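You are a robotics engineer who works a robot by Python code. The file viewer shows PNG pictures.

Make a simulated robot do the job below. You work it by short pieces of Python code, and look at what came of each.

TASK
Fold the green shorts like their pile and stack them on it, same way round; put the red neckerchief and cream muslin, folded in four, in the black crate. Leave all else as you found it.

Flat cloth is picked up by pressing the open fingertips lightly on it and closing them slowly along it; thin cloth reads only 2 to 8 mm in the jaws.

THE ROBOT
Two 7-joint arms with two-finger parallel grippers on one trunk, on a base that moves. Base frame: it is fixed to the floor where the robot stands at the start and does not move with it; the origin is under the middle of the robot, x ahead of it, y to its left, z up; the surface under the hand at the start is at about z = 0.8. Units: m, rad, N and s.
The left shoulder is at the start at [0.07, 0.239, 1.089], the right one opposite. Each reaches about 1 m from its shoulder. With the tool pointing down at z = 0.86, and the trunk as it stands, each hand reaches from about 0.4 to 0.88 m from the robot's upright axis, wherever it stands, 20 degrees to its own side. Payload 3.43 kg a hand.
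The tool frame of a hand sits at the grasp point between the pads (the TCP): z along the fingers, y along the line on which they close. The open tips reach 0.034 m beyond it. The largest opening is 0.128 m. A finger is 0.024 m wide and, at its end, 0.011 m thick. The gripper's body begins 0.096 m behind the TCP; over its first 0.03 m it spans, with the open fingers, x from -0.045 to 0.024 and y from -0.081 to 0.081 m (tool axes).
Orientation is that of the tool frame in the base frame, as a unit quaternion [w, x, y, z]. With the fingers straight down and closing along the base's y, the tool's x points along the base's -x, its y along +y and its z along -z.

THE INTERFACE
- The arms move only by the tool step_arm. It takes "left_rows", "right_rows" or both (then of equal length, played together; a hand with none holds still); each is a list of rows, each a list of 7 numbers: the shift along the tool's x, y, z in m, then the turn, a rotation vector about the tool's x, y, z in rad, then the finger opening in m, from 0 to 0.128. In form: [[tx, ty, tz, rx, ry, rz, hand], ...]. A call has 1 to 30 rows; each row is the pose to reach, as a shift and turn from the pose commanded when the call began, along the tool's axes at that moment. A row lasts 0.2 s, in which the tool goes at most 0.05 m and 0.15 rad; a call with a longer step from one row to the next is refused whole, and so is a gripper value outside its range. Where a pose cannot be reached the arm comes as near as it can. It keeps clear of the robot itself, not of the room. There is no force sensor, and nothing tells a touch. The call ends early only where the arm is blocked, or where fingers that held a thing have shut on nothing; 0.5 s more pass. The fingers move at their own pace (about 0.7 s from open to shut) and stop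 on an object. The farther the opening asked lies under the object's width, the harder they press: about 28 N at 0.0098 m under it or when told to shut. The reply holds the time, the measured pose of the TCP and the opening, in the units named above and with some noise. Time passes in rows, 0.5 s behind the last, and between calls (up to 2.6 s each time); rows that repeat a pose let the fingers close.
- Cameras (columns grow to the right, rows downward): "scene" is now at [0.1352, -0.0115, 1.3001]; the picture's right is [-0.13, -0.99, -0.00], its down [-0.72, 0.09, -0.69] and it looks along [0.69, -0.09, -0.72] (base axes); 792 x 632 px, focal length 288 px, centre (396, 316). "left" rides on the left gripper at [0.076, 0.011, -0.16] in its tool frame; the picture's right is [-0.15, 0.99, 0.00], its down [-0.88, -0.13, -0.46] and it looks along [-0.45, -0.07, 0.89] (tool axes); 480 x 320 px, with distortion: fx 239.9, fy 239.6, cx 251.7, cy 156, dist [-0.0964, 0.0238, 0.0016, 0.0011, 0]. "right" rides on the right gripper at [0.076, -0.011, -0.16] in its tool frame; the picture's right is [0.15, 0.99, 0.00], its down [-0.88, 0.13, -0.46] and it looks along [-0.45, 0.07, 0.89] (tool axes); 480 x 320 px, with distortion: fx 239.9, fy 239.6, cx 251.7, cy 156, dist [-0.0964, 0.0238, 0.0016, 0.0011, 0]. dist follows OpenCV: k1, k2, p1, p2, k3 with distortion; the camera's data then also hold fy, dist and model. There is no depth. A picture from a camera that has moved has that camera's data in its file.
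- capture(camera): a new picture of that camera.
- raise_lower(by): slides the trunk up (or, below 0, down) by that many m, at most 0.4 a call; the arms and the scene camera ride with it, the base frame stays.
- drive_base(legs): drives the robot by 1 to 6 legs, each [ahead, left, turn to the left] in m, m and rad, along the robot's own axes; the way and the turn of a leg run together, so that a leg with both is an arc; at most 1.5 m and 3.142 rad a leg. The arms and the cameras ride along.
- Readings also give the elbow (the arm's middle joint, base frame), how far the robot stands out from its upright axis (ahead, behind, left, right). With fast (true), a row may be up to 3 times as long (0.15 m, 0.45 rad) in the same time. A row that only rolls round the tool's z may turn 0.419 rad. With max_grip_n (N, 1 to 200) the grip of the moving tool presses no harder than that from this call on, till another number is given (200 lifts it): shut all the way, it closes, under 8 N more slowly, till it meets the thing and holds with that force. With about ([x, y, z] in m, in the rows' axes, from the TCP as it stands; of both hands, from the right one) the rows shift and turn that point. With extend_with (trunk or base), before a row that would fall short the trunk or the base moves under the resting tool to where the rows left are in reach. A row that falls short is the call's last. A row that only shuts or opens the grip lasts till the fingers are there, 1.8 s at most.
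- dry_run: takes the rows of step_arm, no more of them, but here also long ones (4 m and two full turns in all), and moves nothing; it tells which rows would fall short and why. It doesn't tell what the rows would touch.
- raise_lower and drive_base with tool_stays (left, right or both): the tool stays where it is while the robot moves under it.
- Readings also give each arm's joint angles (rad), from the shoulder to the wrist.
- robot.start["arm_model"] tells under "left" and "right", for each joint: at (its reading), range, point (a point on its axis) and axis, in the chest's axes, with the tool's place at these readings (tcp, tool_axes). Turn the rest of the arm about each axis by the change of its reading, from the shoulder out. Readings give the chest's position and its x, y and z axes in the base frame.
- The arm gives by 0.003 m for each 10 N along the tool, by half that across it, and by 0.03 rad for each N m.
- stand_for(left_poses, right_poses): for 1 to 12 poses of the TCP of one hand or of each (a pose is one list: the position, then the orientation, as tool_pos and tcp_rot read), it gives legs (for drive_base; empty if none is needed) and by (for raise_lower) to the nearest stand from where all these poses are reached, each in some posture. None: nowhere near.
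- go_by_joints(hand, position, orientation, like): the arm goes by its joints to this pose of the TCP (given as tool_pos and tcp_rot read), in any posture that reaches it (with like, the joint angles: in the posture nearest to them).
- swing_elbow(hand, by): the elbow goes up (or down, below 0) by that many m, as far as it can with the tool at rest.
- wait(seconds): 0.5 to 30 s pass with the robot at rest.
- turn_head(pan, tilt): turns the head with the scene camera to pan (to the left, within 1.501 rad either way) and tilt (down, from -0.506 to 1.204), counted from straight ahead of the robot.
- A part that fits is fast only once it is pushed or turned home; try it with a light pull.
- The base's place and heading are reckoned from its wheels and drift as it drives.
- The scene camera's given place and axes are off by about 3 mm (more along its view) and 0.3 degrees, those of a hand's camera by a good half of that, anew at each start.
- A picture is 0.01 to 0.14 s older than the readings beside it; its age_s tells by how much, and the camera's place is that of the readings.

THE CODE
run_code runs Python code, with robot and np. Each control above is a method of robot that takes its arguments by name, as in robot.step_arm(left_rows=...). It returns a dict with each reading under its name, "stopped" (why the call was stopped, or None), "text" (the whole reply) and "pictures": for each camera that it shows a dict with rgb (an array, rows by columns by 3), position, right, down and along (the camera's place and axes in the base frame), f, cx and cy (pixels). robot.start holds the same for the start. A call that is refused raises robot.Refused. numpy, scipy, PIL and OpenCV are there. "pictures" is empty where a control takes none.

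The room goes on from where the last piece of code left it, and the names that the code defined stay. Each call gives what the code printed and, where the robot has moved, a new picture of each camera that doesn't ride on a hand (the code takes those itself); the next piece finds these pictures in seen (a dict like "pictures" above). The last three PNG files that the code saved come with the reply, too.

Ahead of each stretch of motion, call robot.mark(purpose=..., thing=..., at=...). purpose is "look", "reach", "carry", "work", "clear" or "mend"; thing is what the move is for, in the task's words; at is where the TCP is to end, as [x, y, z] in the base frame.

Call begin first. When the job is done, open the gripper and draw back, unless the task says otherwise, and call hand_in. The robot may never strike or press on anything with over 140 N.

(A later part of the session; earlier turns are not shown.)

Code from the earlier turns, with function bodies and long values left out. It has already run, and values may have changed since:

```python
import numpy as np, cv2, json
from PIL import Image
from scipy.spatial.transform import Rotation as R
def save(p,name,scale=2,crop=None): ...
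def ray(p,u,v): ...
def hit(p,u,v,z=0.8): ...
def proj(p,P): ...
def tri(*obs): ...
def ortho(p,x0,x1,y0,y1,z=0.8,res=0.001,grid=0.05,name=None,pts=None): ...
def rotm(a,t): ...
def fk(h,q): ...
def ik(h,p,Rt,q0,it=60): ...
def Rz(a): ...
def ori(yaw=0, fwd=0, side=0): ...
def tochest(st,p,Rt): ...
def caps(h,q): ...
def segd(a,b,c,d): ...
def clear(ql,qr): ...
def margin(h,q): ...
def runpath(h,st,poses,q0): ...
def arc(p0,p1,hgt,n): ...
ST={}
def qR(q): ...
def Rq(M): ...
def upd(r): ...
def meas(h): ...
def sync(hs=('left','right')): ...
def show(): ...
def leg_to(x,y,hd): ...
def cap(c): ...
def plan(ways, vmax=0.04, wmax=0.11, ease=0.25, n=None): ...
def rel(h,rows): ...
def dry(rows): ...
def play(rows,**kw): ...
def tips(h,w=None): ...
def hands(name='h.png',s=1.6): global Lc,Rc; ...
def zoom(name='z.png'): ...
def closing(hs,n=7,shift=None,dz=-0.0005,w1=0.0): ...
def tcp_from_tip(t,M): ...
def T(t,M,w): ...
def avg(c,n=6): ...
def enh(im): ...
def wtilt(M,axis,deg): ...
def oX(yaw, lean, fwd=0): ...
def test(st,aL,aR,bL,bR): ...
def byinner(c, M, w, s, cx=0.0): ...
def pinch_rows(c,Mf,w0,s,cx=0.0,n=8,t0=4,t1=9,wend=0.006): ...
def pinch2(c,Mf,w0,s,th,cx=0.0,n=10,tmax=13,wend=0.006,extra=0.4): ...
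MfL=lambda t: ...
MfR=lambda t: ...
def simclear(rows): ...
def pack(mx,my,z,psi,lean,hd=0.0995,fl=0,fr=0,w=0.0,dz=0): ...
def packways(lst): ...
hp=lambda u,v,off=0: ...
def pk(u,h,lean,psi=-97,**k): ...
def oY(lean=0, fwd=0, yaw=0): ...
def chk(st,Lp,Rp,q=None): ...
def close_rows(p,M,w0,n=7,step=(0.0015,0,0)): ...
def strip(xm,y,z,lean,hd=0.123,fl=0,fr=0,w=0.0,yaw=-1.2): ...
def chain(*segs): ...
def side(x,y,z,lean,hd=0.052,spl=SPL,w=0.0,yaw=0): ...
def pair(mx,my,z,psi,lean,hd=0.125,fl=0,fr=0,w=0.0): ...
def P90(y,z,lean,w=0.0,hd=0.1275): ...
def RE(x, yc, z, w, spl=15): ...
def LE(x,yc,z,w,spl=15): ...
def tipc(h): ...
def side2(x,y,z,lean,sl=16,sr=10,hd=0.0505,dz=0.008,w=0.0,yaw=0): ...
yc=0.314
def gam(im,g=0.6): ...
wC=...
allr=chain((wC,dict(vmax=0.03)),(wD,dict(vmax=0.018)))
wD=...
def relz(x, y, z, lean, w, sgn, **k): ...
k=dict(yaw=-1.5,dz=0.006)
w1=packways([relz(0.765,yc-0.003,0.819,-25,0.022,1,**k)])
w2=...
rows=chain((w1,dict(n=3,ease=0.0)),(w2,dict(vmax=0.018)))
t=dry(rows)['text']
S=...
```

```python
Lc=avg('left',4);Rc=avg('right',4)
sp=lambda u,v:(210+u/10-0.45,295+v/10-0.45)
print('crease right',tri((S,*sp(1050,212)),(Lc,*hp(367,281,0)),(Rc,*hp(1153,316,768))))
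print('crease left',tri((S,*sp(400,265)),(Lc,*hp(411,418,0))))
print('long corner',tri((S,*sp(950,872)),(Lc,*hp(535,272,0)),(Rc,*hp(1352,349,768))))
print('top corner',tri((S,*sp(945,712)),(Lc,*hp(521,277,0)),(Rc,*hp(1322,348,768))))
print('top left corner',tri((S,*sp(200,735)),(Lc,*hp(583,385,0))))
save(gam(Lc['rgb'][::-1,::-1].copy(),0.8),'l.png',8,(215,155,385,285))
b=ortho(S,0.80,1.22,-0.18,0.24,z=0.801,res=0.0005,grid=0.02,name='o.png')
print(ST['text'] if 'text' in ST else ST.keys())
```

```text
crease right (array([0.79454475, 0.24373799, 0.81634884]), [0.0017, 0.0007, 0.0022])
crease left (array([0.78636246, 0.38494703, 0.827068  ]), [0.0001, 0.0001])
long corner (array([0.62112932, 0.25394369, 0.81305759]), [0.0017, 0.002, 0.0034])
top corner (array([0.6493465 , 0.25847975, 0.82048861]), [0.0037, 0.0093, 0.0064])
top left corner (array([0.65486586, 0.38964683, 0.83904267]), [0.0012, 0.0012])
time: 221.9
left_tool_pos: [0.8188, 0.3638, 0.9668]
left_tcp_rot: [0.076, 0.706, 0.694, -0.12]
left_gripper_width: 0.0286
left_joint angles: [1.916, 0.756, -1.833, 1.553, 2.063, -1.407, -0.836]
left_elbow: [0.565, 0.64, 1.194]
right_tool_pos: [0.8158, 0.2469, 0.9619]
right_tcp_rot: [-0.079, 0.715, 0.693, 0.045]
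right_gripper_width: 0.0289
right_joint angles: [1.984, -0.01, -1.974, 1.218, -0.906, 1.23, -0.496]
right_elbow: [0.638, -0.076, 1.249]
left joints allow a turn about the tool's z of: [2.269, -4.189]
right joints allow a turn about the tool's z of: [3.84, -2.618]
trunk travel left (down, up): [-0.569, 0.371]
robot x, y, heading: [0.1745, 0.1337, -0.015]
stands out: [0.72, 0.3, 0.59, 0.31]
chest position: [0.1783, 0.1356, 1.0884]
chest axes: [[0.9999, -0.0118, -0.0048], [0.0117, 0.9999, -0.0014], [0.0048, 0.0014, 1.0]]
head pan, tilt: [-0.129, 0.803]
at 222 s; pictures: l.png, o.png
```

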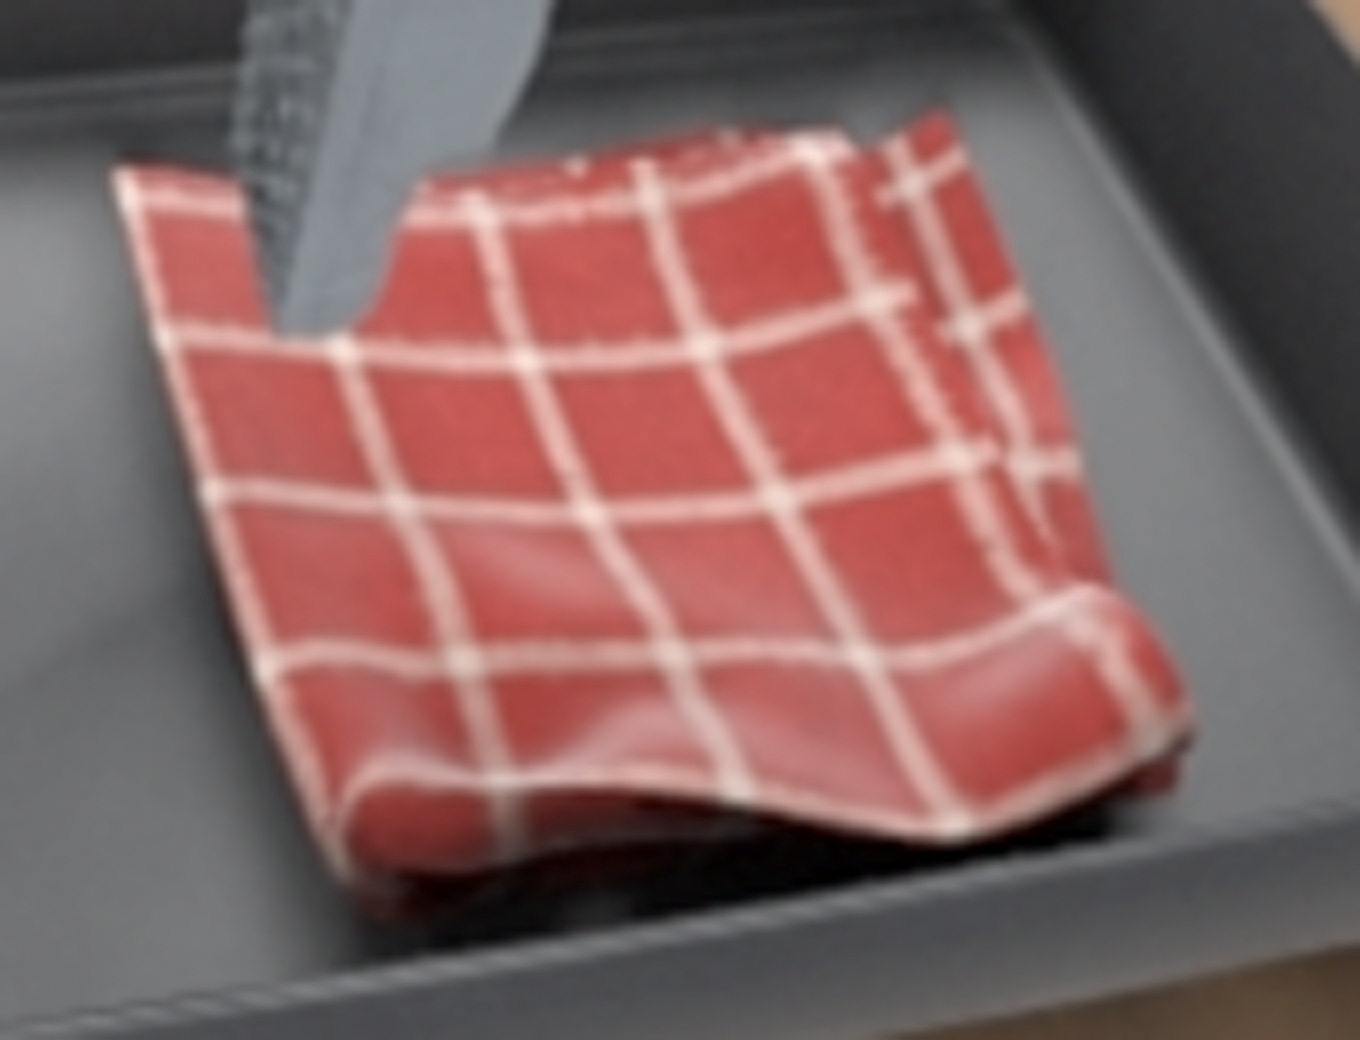

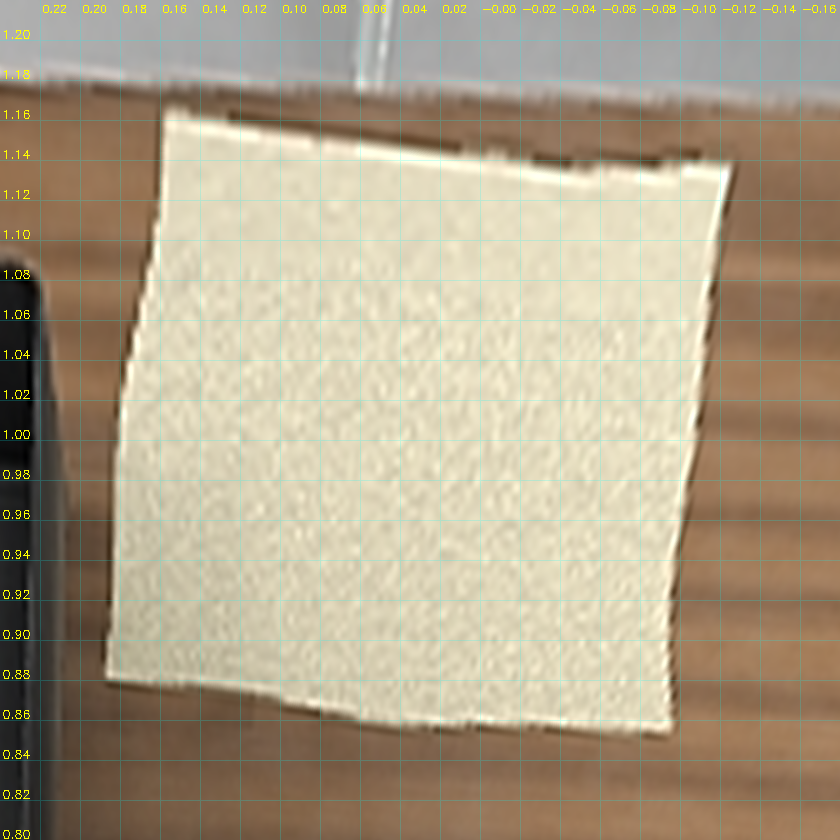

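```python
sync()
def E(c,M,w):
    # pose with the lowest fingertip edge (of the two x edges) at c
    cx=0.012 if (M@np.array([1,0,0]))[2]<0 else -0.012
    return (np.array(c,float)-M@np.array([cx,0,0.034]),M,w)
yaw=-6.2
def mus(z,fl,fr,w,dx=0):
    return E([0.874+dx,0.039,z],oY(0,fl,yaw),w),E([1.116+dx,0.012,z],oY(0,fr,yaw),w)
for fl,fr in [(35,32),(30,30),(25,28),(20,26),(20,22),(10,22),(30,24)]:
    mid=(T([0.82,0.22,0.94],oX(-45,8,-fl*0.3),0.04),T([0.97,0.08,0.94],oX(-48,0,-fr*0.8),0.04))
    ways=packways([mid,mus(0.84,fl,fr,0.046),mus(0.7995,fl,fr,0.046)])
    rows=plan(ways)
    c,q=simclear(rows)
    print(fl,fr,len(rows['left']),c,dry(rows)['text'][:250],q['left'].round(2),q['right'].round(2))
print(hit(S,310,537,0.0))
```

```text
35 32 24 [ 0.05  0.05  0.06  0.06  0.06  0.07  0.07  0.07  0.06  0.04  0.04  0.03
  0.04  0.07  0.08  0.07  0.04  0.02  0.01 -0.   -0.   -0.   -0.   -0.  ] every row is in reach [ 1.67  0.1  -1.87  1.63  1.02 -1.24 -1.53] [ 1.57  0.04 -1.87  0.56 -1.68  0.97  0.73]
30 30 24 [ 0.05  0.05  0.06  0.06  0.06  0.06  0.07  0.07  0.06  0.04  0.04  0.03
  0.04  0.06  0.07  0.06  0.04  0.01 -0.   -0.01 -0.02 -0.02 -0.01 -0.01] every row is in reach [ 1.67  0.09 -1.84  1.56  1.13 -1.23 -1.63] [ 1.55 -0.01 -1.85  0.44 -1.62  1.    0.63]
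25 28 24 [ 0.05  0.05  0.06  0.06  0.06  0.06  0.07  0.07  0.06  0.04  0.04  0.03
  0.04  0.06  0.07  0.06  0.03  0.01 -0.02 -0.03 -0.03 -0.03 -0.03 -0.03] right hand would fall short: row 20, 21, 22, 23, 24 (row 20: the arm would meet the other arm; short by 0.011 m and 0.017 rad; the last pose is in reach with the trunk moved by -0.05 m; with extend_with the robot looks for a place from which the rows [ 1.66  0.08 -1.82  1.48  1.25 -1.24 -1.74] [ 1.52 -0.09 -1.7   0.22 -1.67  1.05  0.47]
20 26 23 [ 0.05  0.05  0.06  0.06  0.06  0.06  0.07  0.06  0.05  0.04  0.03  0.04
  0.05  0.07  0.06  0.04  0.   -0.03 -0.04 -0.03 -0.05 -0.03 -0.05] right hand would fall short: row 18, 19, 20, 21, 22, 23 (row 18: the arm is stretched; short by 0.008 m and 0.017 rad; no clear posture reaches the last pose from here; it does with the base 0.1 m ahead and 0.0 to the left; it does with the tool turn [ 1.65  0.06 -1.79  1.39  1.36 -1.26 -1.84] [ 1.51 -0.15 -1.69  0.09 -1.62  1.08  0.37]
20 22 23 [ 0.05  0.05  0.05  0.06  0.05  0.06  0.06  0.06  0.05  0.04  0.03  0.04
  0.06  0.08  0.06  0.03 -0.   -0.02 -0.03 -0.04 -0.04 -0.04 -0.04] right hand would fall short: row 17, 18, 19, 20, 21, 22, 23 (row 17: the arm is stretched; short by 0.013 m and 0.052 rad; no clear posture reaches the last pose from here; it does with the base 0.1 m ahead and 0.0 to the left; it does with the tool  [ 1.65  0.06 -1.79  1.39  1.36 -1.26 -1.84] [ 1.53 -0.09 -1.69  0.2  -1.62  1.12  0.42]
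10 22 23 [ 0.05  0.05  0.06  0.06  0.06  0.06  0.07  0.06  0.05  0.04  0.03  0.04
  0.05  0.07  0.05  0.02 -0.01 -0.03 -0.04 -0.05 -0.05 -0.05 -0.05] left hand would fall short: row 19, 20, 21 (row 19: the arm would meet the other arm; short by 0.019 m and 0.052 rad; another posture of the arm reaches the last pose; with extend_with the robot looks for a place from which the rows are in reach)
rig [ 1.63  0.01 -1.75  1.18  1.54 -1.35 -2.05] [ 1.53 -0.09 -1.69  0.2  -1.62  1.12  0.42]
30 24 24 [ 0.05  0.05  0.05  0.06  0.06  0.06  0.06  0.06  0.05  0.04  0.03  0.04
  0.05  0.07  0.08  0.06  0.03 -0.01 -0.03 -0.01 -0.04 -0.01 -0.01 -0.01] right hand would fall short: row 18, 19, 20, 21, 22, 23, 24 (row 18: the arm is stretched; short by 0.004 m and 0.017 rad; no clear posture reaches the last pose from here; it does with the base 0.1 m ahead and 0.0 to the left; it does with the tool  [ 1.67  0.09 -1.84  1.56  1.13 -1.23 -1.63] [ 1.54 -0.04 -1.74  0.32 -1.63  1.09  0.51]
[0.49319037 0.40766513 0.        ]
at 222 s; pictures: scene
```

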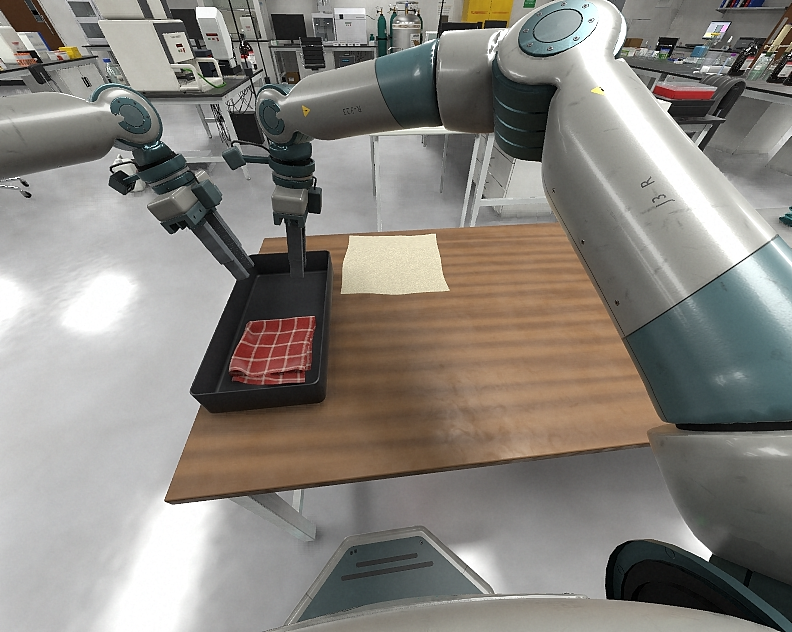

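```python
def oM(lean,fwd,yaw):
    # close along y; first lean forward in the plane of the crease, then tilt that plane about the crease (lean>0: fingers to -y)
    return R.from_euler('z',yaw,degrees=True).as_matrix()@R.from_euler('x',-lean,degrees=True).as_matrix()@oY(0,fwd,0)
print(oM(30,35,0).round(2),oY(30,35,0).round(2))
def strip2(xm,y,z,lean,fl,fr,hd=0.121,w=0.0,yaw=-1.2):
    a=np.radians(yaw); e=np.array([np.cos(a),np.sin(a),0]); m=np.array([xm,y,z])
    return T(m-hd*e,oM(lean,fl,yaw),w),T(m+hd*e,oM(lean,fr,yaw),w)
for fl,fr in [(35,32),(40,32),(44,32),(40,36)]:
    mid=(T([0.81,0.23,0.94],oX(-45,8,-fl*0.35),0.04),T([0.97,0.08,0.94],oX(-48,0,-fr*0.8),0.04))
    w_in=packways([mid,mus(0.86,fl,fr,0.05),mus(0.7995,fl,fr,0.05)])
    w_up=packways([strip2(0.99,0.025,0.84,0,fl,fr,yaw=-6),strip2(0.95,0.0,0.93,3,fl,fr,yaw=-5),strip2(0.85,-0.09,0.96,14,fl-5,fr-5,yaw=-3),strip2(0.79,-0.14,0.945,22,fl-8,fr-8)])
    w_dn=packways([strip2(0.78,-0.08,0.912,26,fl-8,fr-8),strip2(0.78,-0.03,0.88,28,fl-8,fr-8),strip2(0.78,0.015,0.84,30,fl-8,fr-8),strip2(0.78,0.04,0.816,30,fl-8,fr-8)])
    rows=chain((w_in,{}),(w_up,{}),(w_dn,{}))
    c,q=simclear(rows)
    print(fl,fr,len(rows['left']),c,dry(rows)['text'][:350],q['left'].round(2),q['right'].round(2))
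```

```text
[[ 0.82  0.    0.57]
 [ 0.29 -0.87 -0.41]
 [ 0.5   0.5  -0.71]] [[ 0.82  0.    0.57]
 [ 0.29 -0.87 -0.41]
 [ 0.5   0.5  -0.71]]
35 32 45 [ 0.05  0.05  0.06  0.06  0.06  0.07  0.08  0.08  0.07  0.06  0.05  0.05
  0.05  0.07  0.09  0.08  0.06  0.03  0.01 -0.   -0.   -0.   -0.   -0.
 -0.    0.    0.01  0.01  0.01  0.02  0.02  0.03  0.03  0.03  0.04  0.04
  0.04  0.04  0.05  0.06  0.06  0.06  0.06  0.07  0.07] every row is in reach [ 1.56  0.33 -1.79  2.37  0.72 -1.27 -0.81] [ 1.74  0.1  -2.    1.47 -1.89  1.58  1.28]
40 32 45 [0.05 0.05 0.06 0.06 0.06 0.07 0.07 0.07 0.06 0.05 0.05 0.05 0.05 0.07
 0.09 0.08 0.06 0.04 0.02 0.01 0.01 0.01 0.01 0.01 0.01 0.01 0.02 0.02
 0.03 0.03 0.04 0.04 0.04 0.05 0.05 0.06 0.06 0.06 0.07 0.07 0.08 0.08
 0.08 0.08 0.08] every row is in reach [ 1.58  0.28 -1.85  2.4   0.61 -1.36 -0.69] [ 1.74  0.1  -2.    1.47 -1.89  1.58  1.28]
44 32 46 [0.05 0.05 0.06 0.06 0.06 0.07 0.07 0.08 0.06 0.06 0.05 0.05 0.05 0.06
 0.09 0.09 0.08 0.06 0.04 0.03 0.02 0.01 0.02 0.02 0.02 0.02 0.02 0.03
 0.03 0.04 0.04 0.05 0.05 0.06 0.06 0.06 0.07 0.07 0.07 0.08 0.09 0.09
 0.09 0.1  0.1  0.1 ] every row is in reach [ 1.59  0.23 -1.9   2.42  0.54 -1.43 -0.6 ] [ 1.74  0.1  -2.    1.47 -1.89  1.58  1.28]
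40 36 45 [0.05 0.05 0.06 0.06 0.07 0.07 0.08 0.08 0.07 0.06 0.05 0.05 0.05 0.07
 0.08 0.08 0.06 0.04 0.02 0.01 0.01 0.01 0.01 0.01 0.01 0.01 0.02 0.02
 0.02 0.03 0.03 0.03 0.04 0.04 0.04 0.05 0.05 0.05 0.06 0.06 0.06 0.07
 0.07 0.07 0.07] every row is in reach [ 1.58  0.28 -1.85  2.4   0.61 -1.36 -0.69] [ 1.74  0.12 -2.    1.53 -1.96  1.57  1.33]
at 222 s; pictures: scene
```

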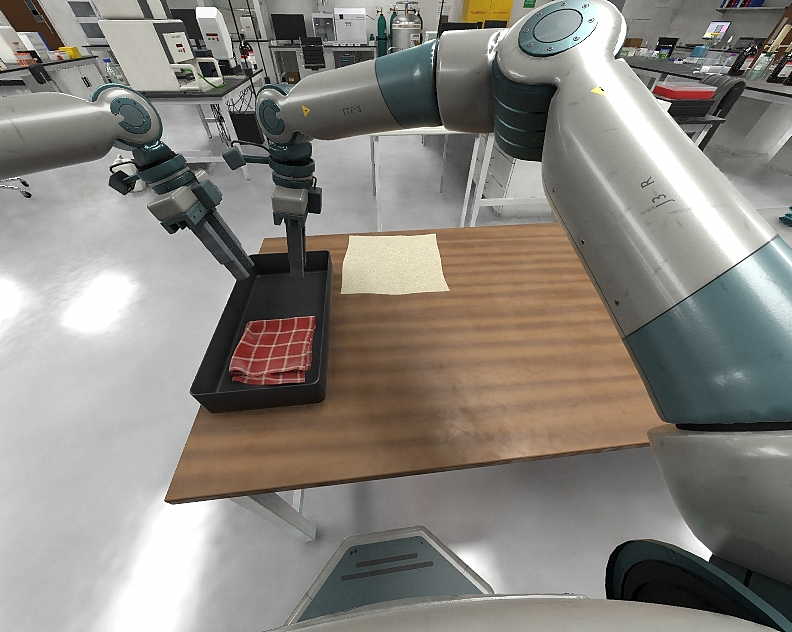

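```python
fl,fr=38,32
mid=(T([0.81,0.23,0.945],oX(-45,8,-fl*0.35),0.04),T([0.97,0.08,0.945],oX(-48,0,-fr*0.8),0.04))
w_in=packways([mid,mus(0.865,fl,fr,0.05)])
rows=plan(w_in,vmax=0.04,wmax=0.125)
t=dry(rows)['text']; print(len(rows['left']),t[:200],simclear(rows)[0])
if t.startswith('every row'):
    robot.mark(purpose='reach',thing='cream muslin',at=list(np.round(mus(0.7995,fl,fr,0.05)[1][0],3)))
    play(rows); show(); hands()
    a=ortho(Lc,0.80,1.22,-0.18,0.24,z=0.801,res=0.0006,grid=0.02);b=ortho(Rc,0.80,1.22,-0.18,0.24,z=0.801,res=0.0006,grid=0.02)
    Image.fromarray(np.hstack([a,b])).save('o.png')
```

```text
21 every row is in reach [0.05 0.05 0.06 0.06 0.07 0.07 0.08 0.06 0.05 0.05 0.05 0.06 0.07 0.09
 0.09 0.08 0.06 0.04 0.02 0.01 0.  ]
left [0.863  0.0406 0.8991] cmd [0.8626 0.0402 0.8992] z [ 0.62 -0.06 -0.78] y [-0.1  -0.99 -0.  ] w 0.0495 q [1.901, 0.061, -1.998, 1.681, 1.14, -1.136, -1.433] elb [0.656, 0.364, 1.215]
right [1.1078 0.0127 0.9008] cmd [1.1082 0.0128 0.9002] z [ 0.53 -0.06 -0.85] y [-0.11 -0.99 -0.  ] w 0.0491 q [1.747, 0.038, -2.162, 0.625, -1.356, 0.935, 0.73] elb [0.666, -0.1, 1.147]
t 227.5 base [0.1746, 0.1337, -0.015] chest [0.1788, 0.1337, 1.0888] stopped None
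at 228 s; pictures: scene, h.png, o.png
```

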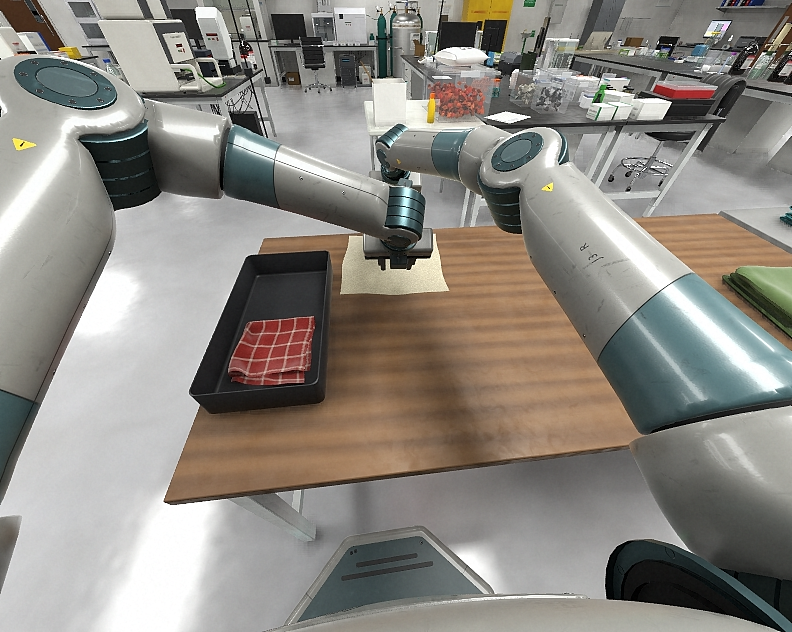

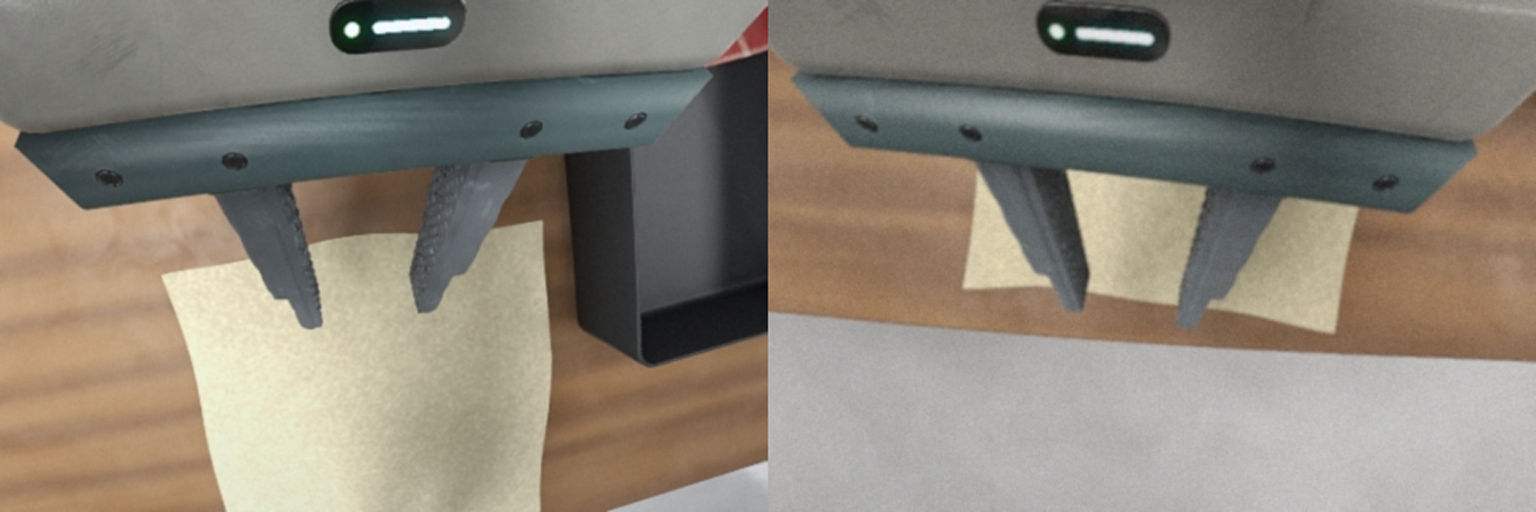

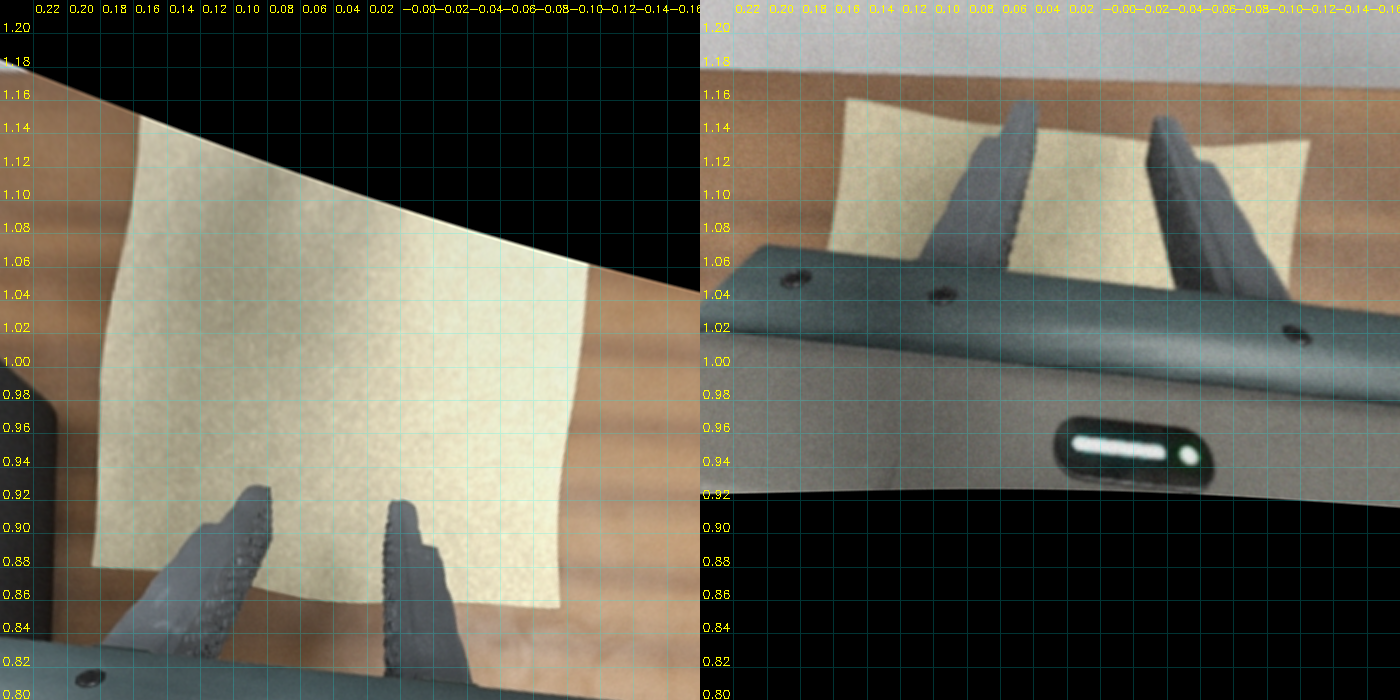

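```python
def mus(z,fl,fr,w,dx=0):
    return E([0.873+dx,0.0375,z],oY(0,fl,yaw),w),E([1.113+dx,0.009,z],oY(0,fr,yaw),w)
w0=0.05
pl,pr=mus(0.7995,fl,fr,w0)
rows=plan(packways([mus(0.815,fl,fr,w0),(pl,pr)]),vmax=0.018)
rows['left']+=[pl]+close_rows(pl[0],pl[1],w0,9,(-0.0012,0,0)); rows['right']+=[pr]+close_rows(pr[0],pr[1],w0,9,(-0.0012,0,0))
t=dry(rows)['text']; print(len(rows['left']),t[:200],simclear(rows)[0])
if t.startswith('every row'):
    play(rows); show(); hands()
```

```text
15 every row is in reach [0.   0.01 0.01 0.01 0.01 0.01 0.01 0.01 0.01 0.01 0.01 0.01 0.02 0.02
 0.02]
left [0.852  0.0391 0.8353] cmd [0.8508 0.0387 0.8337] z [ 0.62 -0.07 -0.78] y [-0.11 -0.99  0.  ] w 0.002 q [1.812, 0.037, -2.058, 1.696, 1.018, -1.122, -1.332] elb [0.666, 0.355, 1.176]
right [1.0938 0.0097 0.8359] cmd [1.0944 0.0098 0.8347] z [ 0.53 -0.05 -0.85] y [-0.11 -0.99 -0.  ] w 0.0019 q [1.702, 0.075, -2.213, 0.747, -1.433, 0.838, 0.86] elb [0.668, -0.117, 1.125]
t 231.1 base [0.1746, 0.1337, -0.015] chest [0.1783, 0.1337, 1.0883] stopped None
at 231 s; pictures: scene, h.png
```

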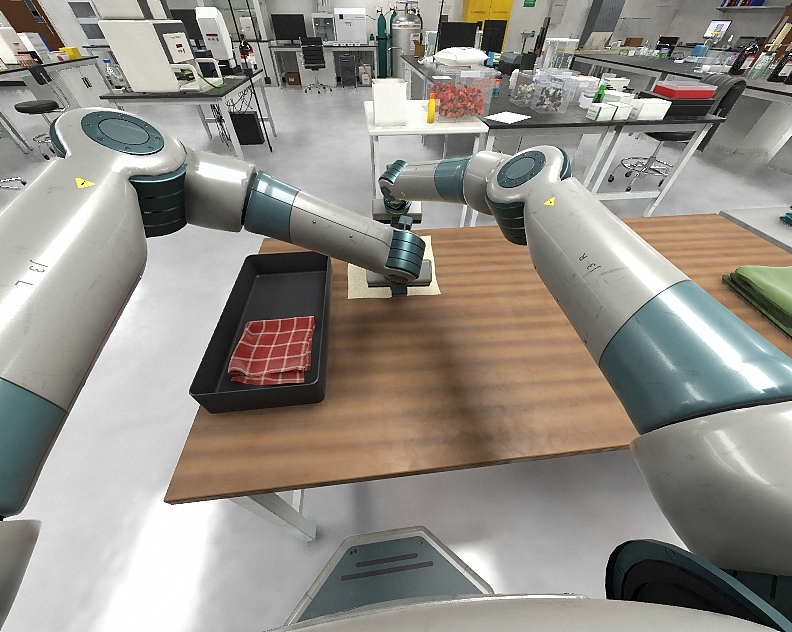

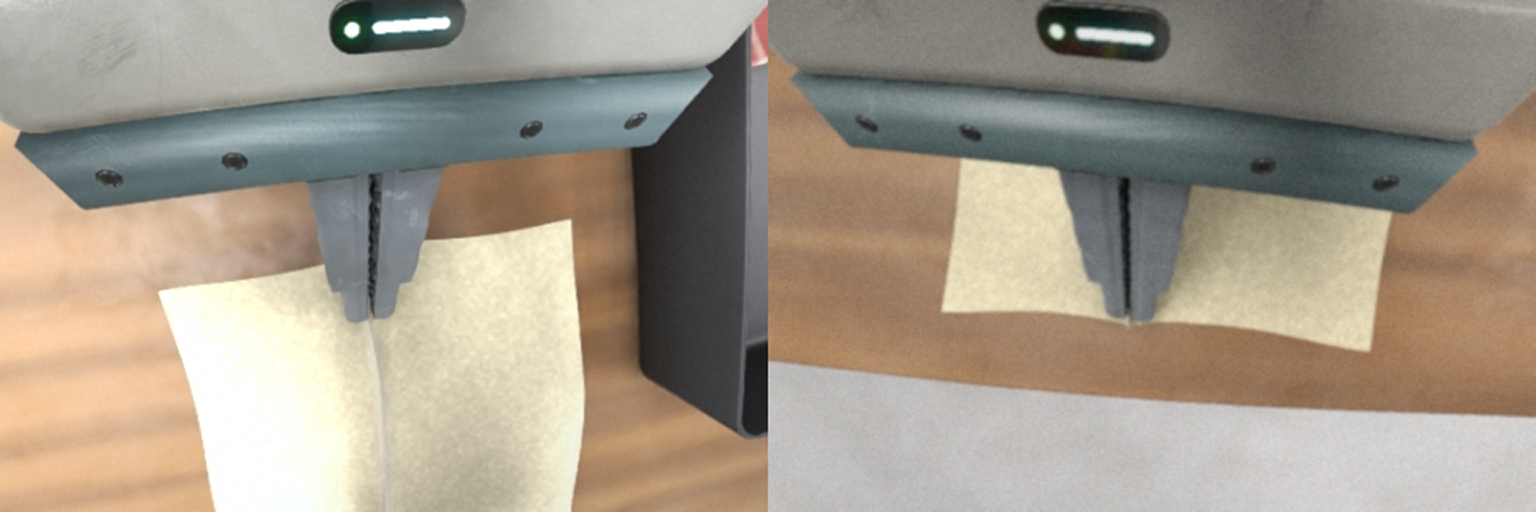

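```python
tl,tr=tipc('left'),tipc('right'); hd=np.linalg.norm(tr-tl)/2; m=(tl+tr)/2; print(tl,tr,hd,m,np.degrees(np.arctan2(*(tr-tl)[1::-1])))
sp2=lambda x,y,z,l,d,yaw=-1.2:strip2(x,y,z,l,fl-d,fr-d,hd=hd,yaw=yaw)
w_up=packways([sp2(m[0]-0.002,m[1],0.84,0,0,-6.6),sp2(0.965,0.012,0.93,2,1,-5.5),sp2(0.87,-0.07,0.968,12,4,-3),sp2(0.785,-0.145,0.95,21,7)])
w_dn=packways([sp2(0.775,-0.085,0.918,25,8),sp2(0.775,-0.03,0.885,28,8),sp2(0.775,0.018,0.842,30,8),sp2(0.775,0.045,0.816,30,8)])
rows=plan(w_up,vmax=0.028); allr=chain((w_up,{}),(w_dn,{}))
t=dry(allr)['text']; print(len(rows['left']),t[:200],simclear(allr)[0])
if t.startswith('every row'):
    robot.mark(purpose='work',thing='cream muslin',at=list(np.round(w_dn['right'][-1][0],3)))
    play(rows); show(); hands(); S=cap('scene'); save(S,'s.png',4,(360,180,600,400))
```

```text
[0.87160082 0.03647874 0.80688794] [1.11231705 0.00790094 0.80585903] 0.12120442973999797 [0.99195894 0.02218984 0.80637348] -6.770459498442487
18 every row is in reach [0.02 0.02 0.02 0.02 0.02 0.02 0.03 0.03 0.04 0.04 0.05 0.05 0.05 0.05
 0.06 0.07 0.07 0.07 0.08 0.08 0.08]
left [ 0.6462 -0.132   0.9759] cmd [ 0.6465 -0.1317  0.9772] z [ 0.51 -0.32 -0.8 ] y [-0.03 -0.93  0.36] w 0.002 q [2.014, -0.195, -1.707, 1.862, 1.25, -1.229, -0.852] elb [0.62, 0.253, 1.2619]
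right [ 0.8904 -0.1359  0.9782] cmd [ 0.892  -0.1362  0.9788] z [ 0.42 -0.33 -0.85] y [-0.03 -0.93  0.35] w 0.0019 q [2.122, 0.525, -2.164, 1.705, -1.703, 1.326, 1.063] elb [0.575, -0.302, 1.274]
t 235.9 base [0.1745, 0.1337, -0.015] chest [0.1777, 0.1323, 1.0882] stopped None
at 236 s; pictures: scene, h.png, s.png
```

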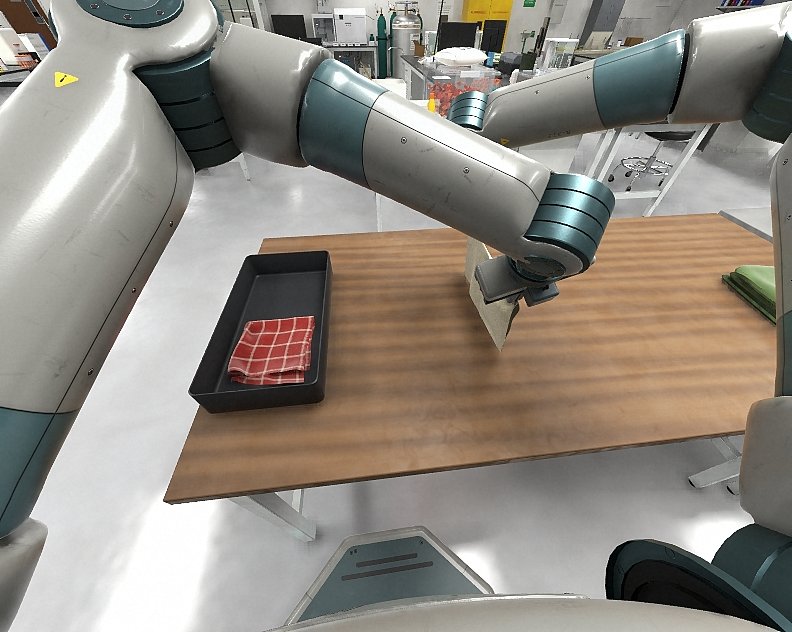

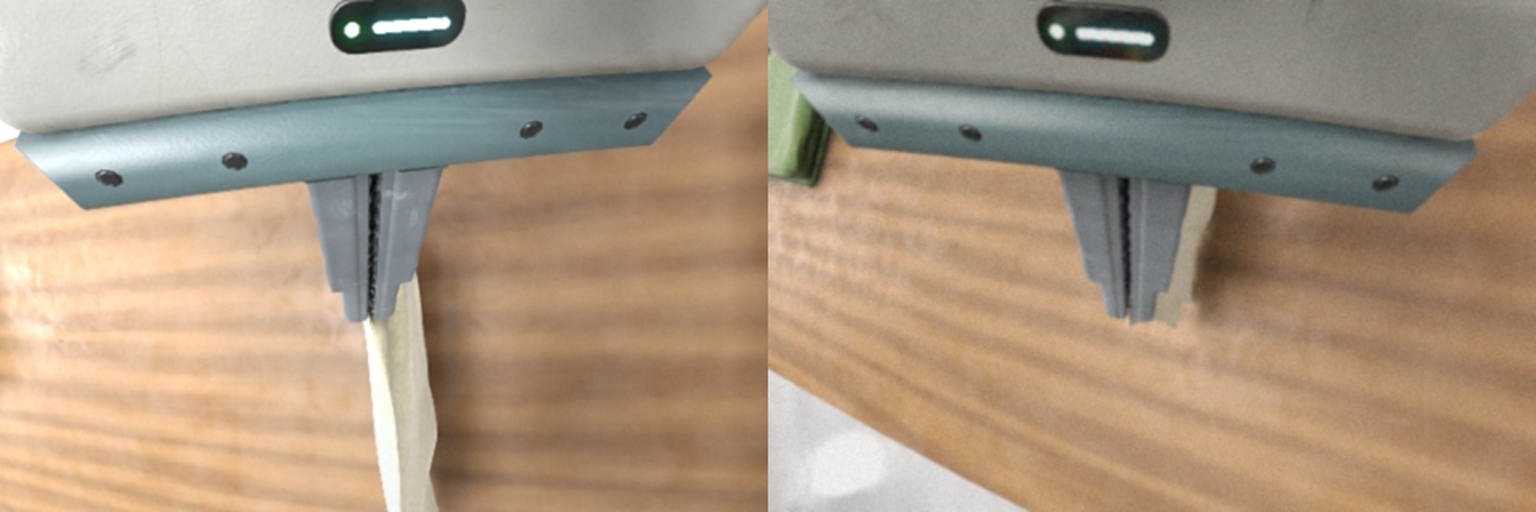

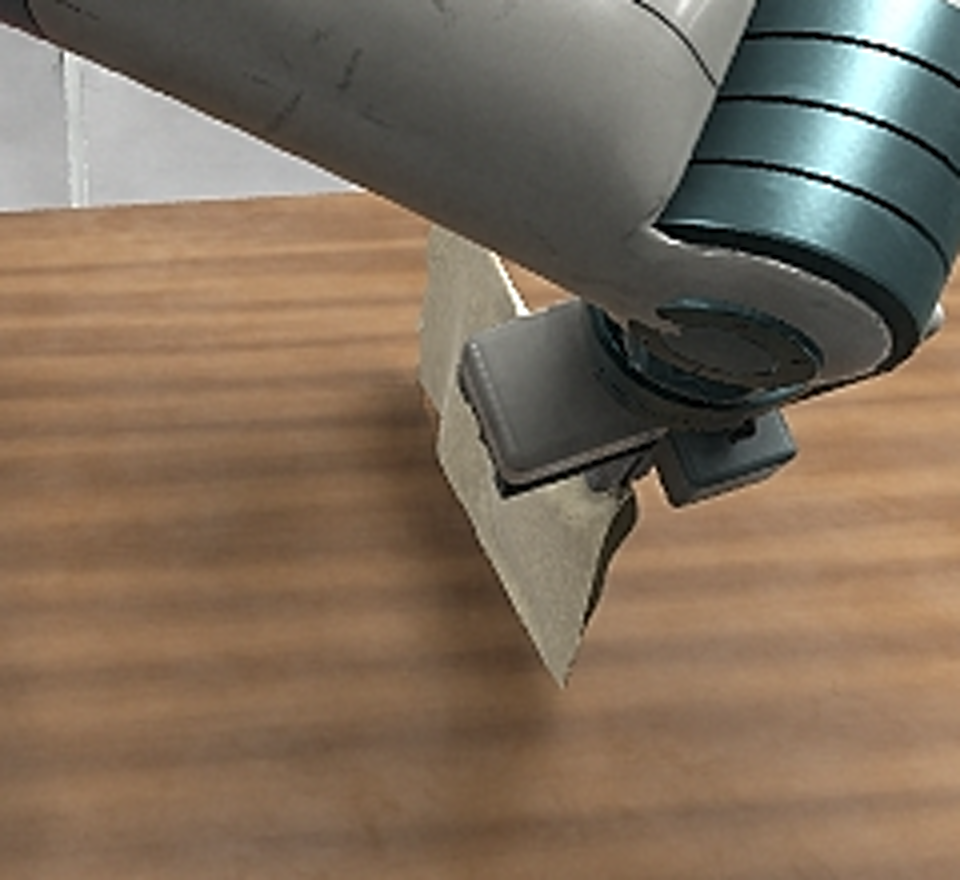

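```python
w_dn=packways([sp2(0.777,-0.11,0.932,24,8),sp2(0.775,-0.06,0.912,26,8),sp2(0.775,-0.015,0.882,28,8),sp2(0.775,0.025,0.842,30,8),sp2(0.775,0.05,0.815,30,8)])
rows=plan(w_dn,vmax=0.02)
t=dry(rows)['text']; print(len(rows['left']),t[:200],simclear(rows)[0].min())
if t.startswith('every row'):
    play(rows); show(); hands(); S=avg('scene',3); save(S,'s.png',5,(350,230,550,400))
```

```text
17 every row is in reach 0.05
left [0.6378 0.0686 0.84  ] cmd [0.6371 0.0676 0.8405] z [ 0.49 -0.44 -0.75] y [-0.02 -0.87  0.5 ] w 0.002 q [1.728, 0.264, -1.981, 2.412, 0.618, -1.216, -0.578] elb [0.665, 0.451, 1.142]
right [0.8826 0.0632 0.8419] cmd [0.8827 0.0633 0.8419] z [ 0.4  -0.46 -0.79] y [-0.02 -0.87  0.5 ] w 0.0019 q [1.857, 0.031, -2.176, 1.477, -1.745, 1.426, 1.344] elb [0.657, -0.098, 1.193]
t 241.1 base [0.1746, 0.1337, -0.015] chest [0.178, 0.1343, 1.0891] stopped None
at 241 s; pictures: scene, h.png, s.png
```

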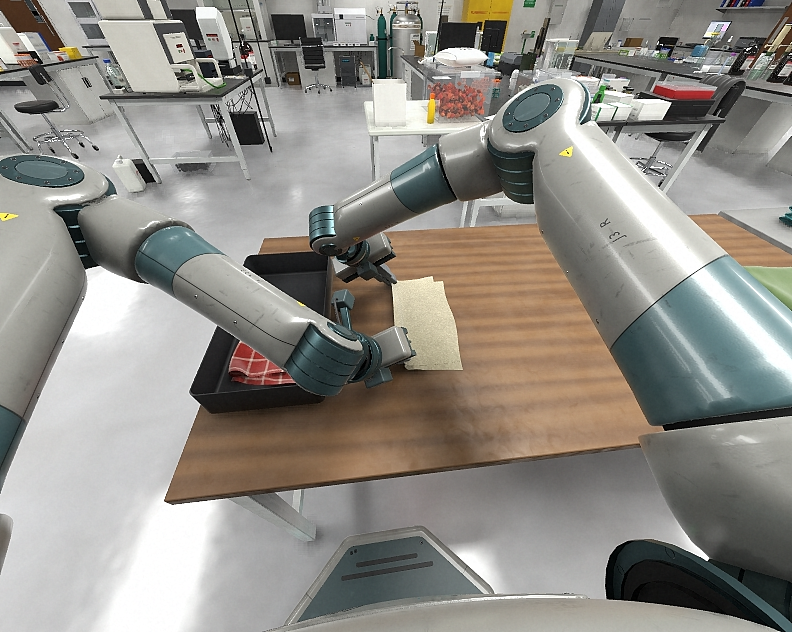

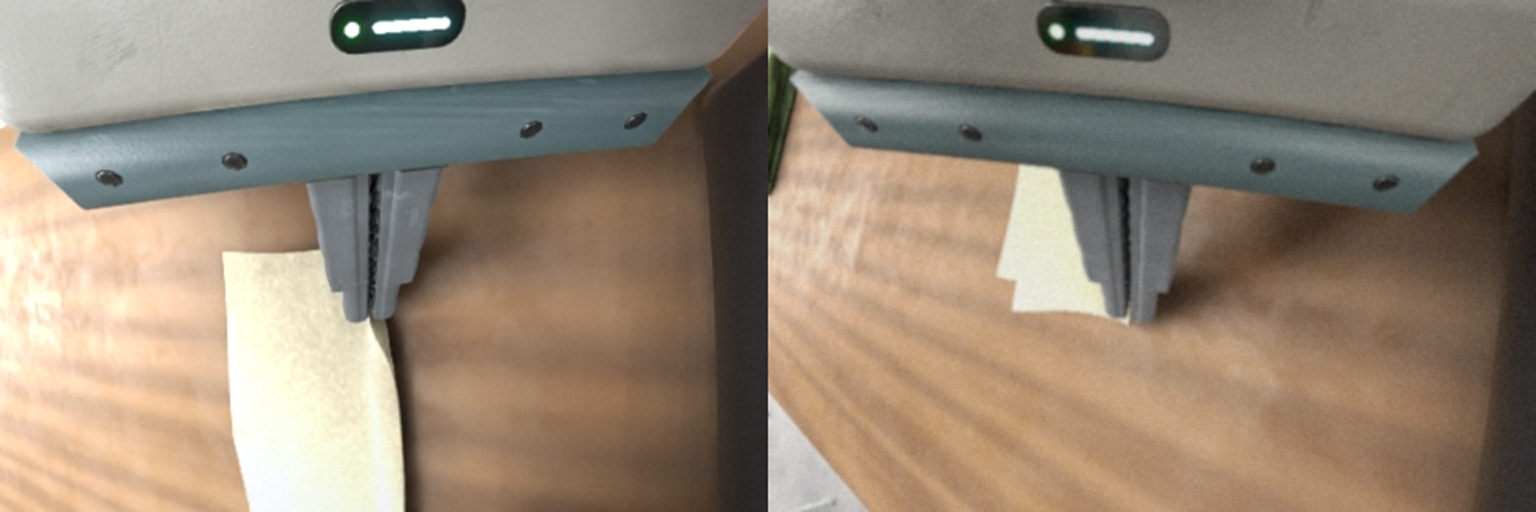

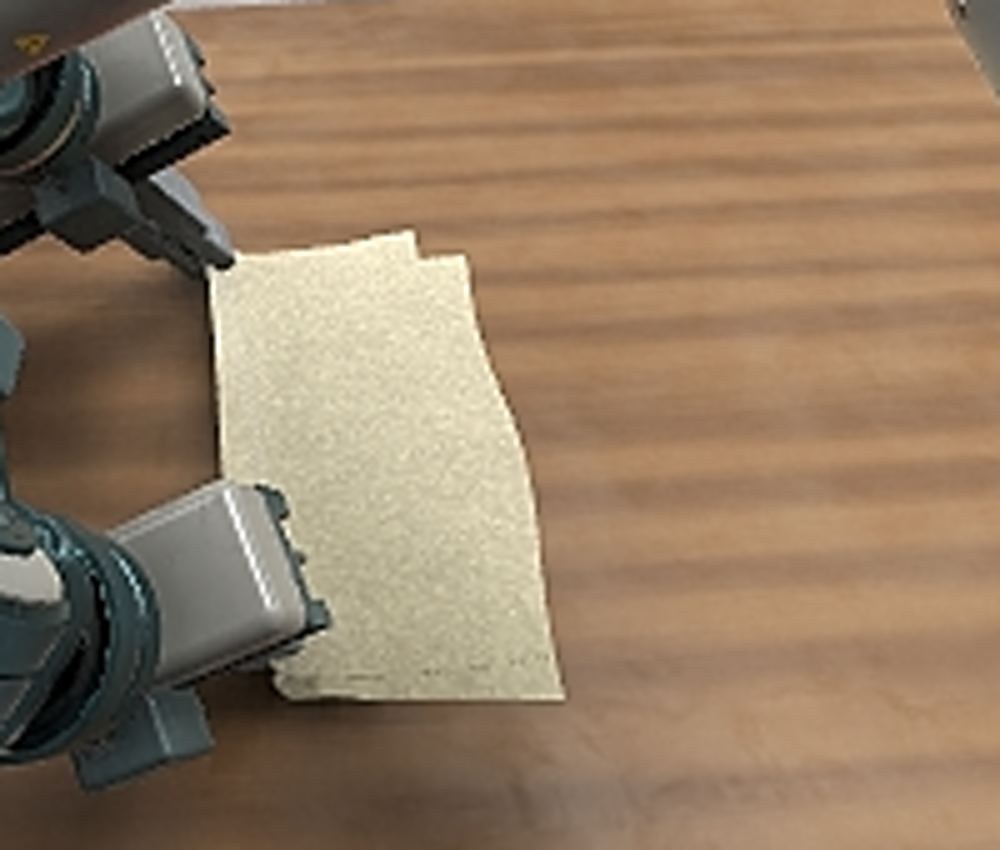

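```python
Lc=avg('left',6);Rc=avg('right',6);S=avg('scene',8)
box=(0.60,0.95,-0.13,0.11)
def st(im,lo=150,hi=255): return np.clip((im.astype(float)-lo)/(hi-lo)*255,0,255).astype(np.uint8)
a=ortho(Lc,*box,z=0.802,res=0.0005,grid=0.02);b=ortho(Rc,*box,z=0.802,res=0.0005,grid=0.02);c=ortho(S,*box,z=0.802,res=0.0005,grid=0.02)
Image.fromarray(np.hstack([a,b,c])).save('o.png')
a=ortho(Lc,*box,z=0.802,res=0.0005,grid=0);b=ortho(Rc,*box,z=0.802,res=0.0005,grid=0);c=ortho(S,*box,z=0.802,res=0.0005,grid=0)
Image.fromarray(np.hstack([st(a),st(b,130,240),st(c,130,230)])).save('o2.png')
```

```text
at 241 s; pictures: o.png, o2.png
```

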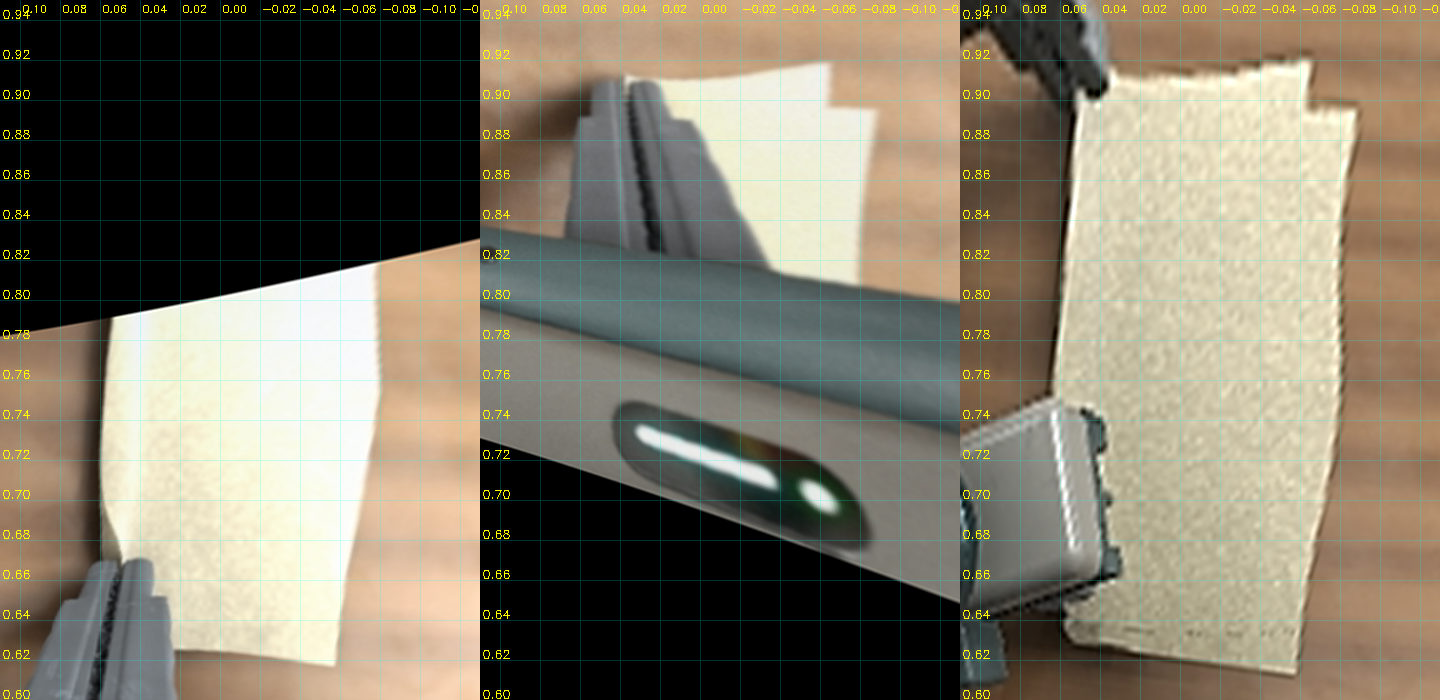

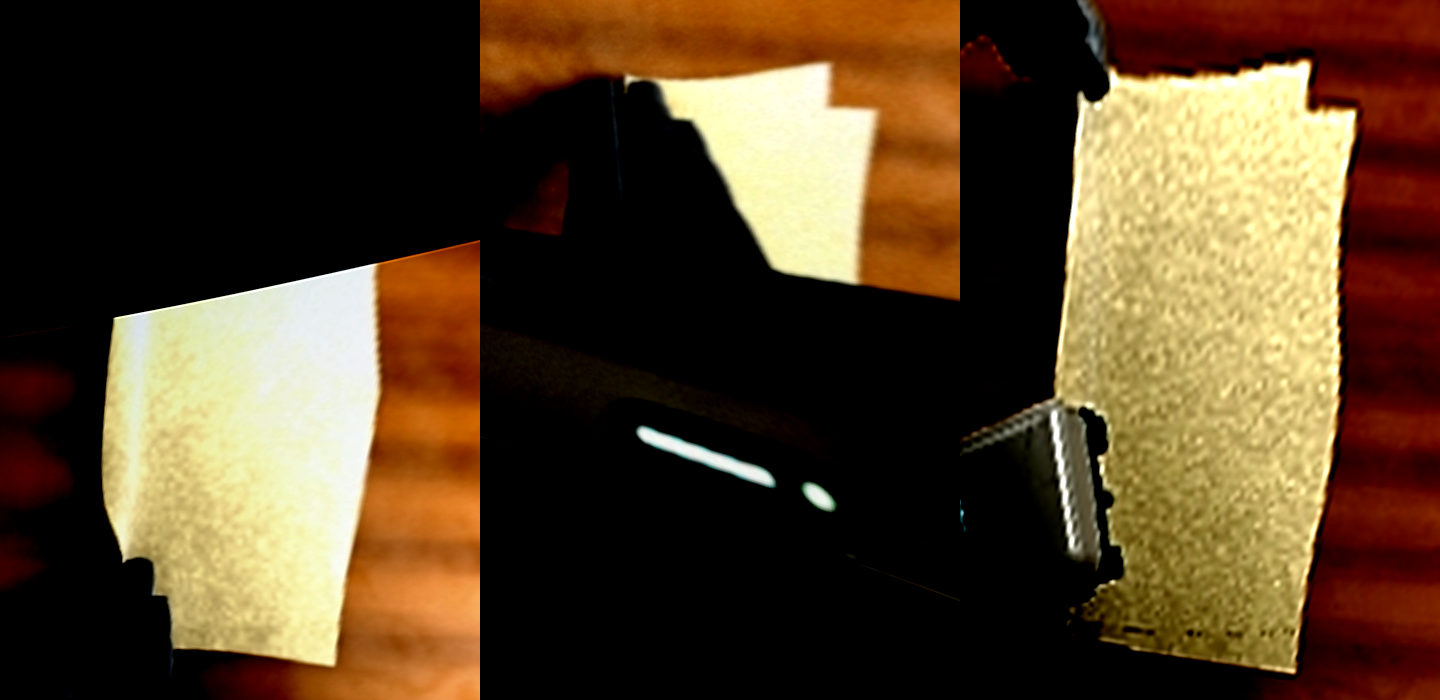

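```python
show()
def bodypts(p,M):
    pts=[[x,y,z] for x in(-0.024,0.024) for y in(-0.083,0.083) for z in(-0.096,-0.11,-0.14)]+[[-0.047,y,z] for y in(-0.04,0.04) for z in(-0.096,-0.14)]+[[x,y,-0.096] for x in(-0.024,0.024) for y in np.linspace(-0.08,0.08,9)]
    return p+np.array(pts)@M.T
def cratedist(P):
    # distance of points to the crate taken as a solid box
    c=np.array([0.7765,0.3165,0.836]); h=np.array([0.199,0.105,0.036]); Rm=R.from_euler('z',-1.4,degrees=True).as_matrix()
    q=np.abs((P-c)@Rm)-h
    return (np.linalg.norm(np.maximum(q,0),axis=1)+np.minimum(q.max(1),0)).min()
def cr(rows): return {h:np.round([cratedist(bodypts(p,M)) for p,M,w in v],3) for h,v in rows.items()}
def rel2(y,z,l,d,w):
    return tuple((p+M[:,1]*w/2,M,w) for p,M,_ in sp2(0.775,y,z,l,d))
w1=packways([rel2(0.05,0.815,30,8,0.02)])
w2=packways([rel2(0.066,0.819,24,8,0.02),rel2(0.086,0.826,15,10,0.02),rel2(0.09,0.86,6,14,0.024)])
rows=chain((w1,dict(n=3,ease=0.0)),(w2,dict(vmax=0.018,wmax=0.08)))
print(cr(rows)); print(dry(rows)['text'][:200],simclear(rows)[0])
```

```text
left [0.6378 0.0686 0.84  ] cmd [0.6371 0.0676 0.8405] z [ 0.49 -0.44 -0.75] y [-0.02 -0.87  0.5 ] w 0.002 q [1.728, 0.264, -1.981, 2.412, 0.618, -1.216, -0.578] elb [0.665, 0.451, 1.142]
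right [0.8826 0.0632 0.8419] cmd [0.8827 0.0633 0.8419] z [ 0.4  -0.46 -0.79] y [-0.02 -0.87  0.5 ] w 0.0019 q [1.857, 0.031, -2.176, 1.477, -1.745, 1.426, 1.344] elb [0.657, -0.098, 1.193]
t 241.1 base [0.1746, 0.1337, -0.015] chest [0.178, 0.1343, 1.0891] stopped None
{'left': array([0.033, 0.036, 0.039, 0.039, 0.041, 0.038, 0.04 , 0.05 , 0.068,
       0.088, 0.098]), 'right': array([0.031, 0.035, 0.038, 0.038, 0.038, 0.039, 0.043, 0.055, 0.074,
       0.094, 0.104])}
every row is in reach [0.08 0.08 0.08 0.08 0.08 0.08 0.08 0.08 0.08 0.08 0.08]
at 241 s; pictures: scene
```

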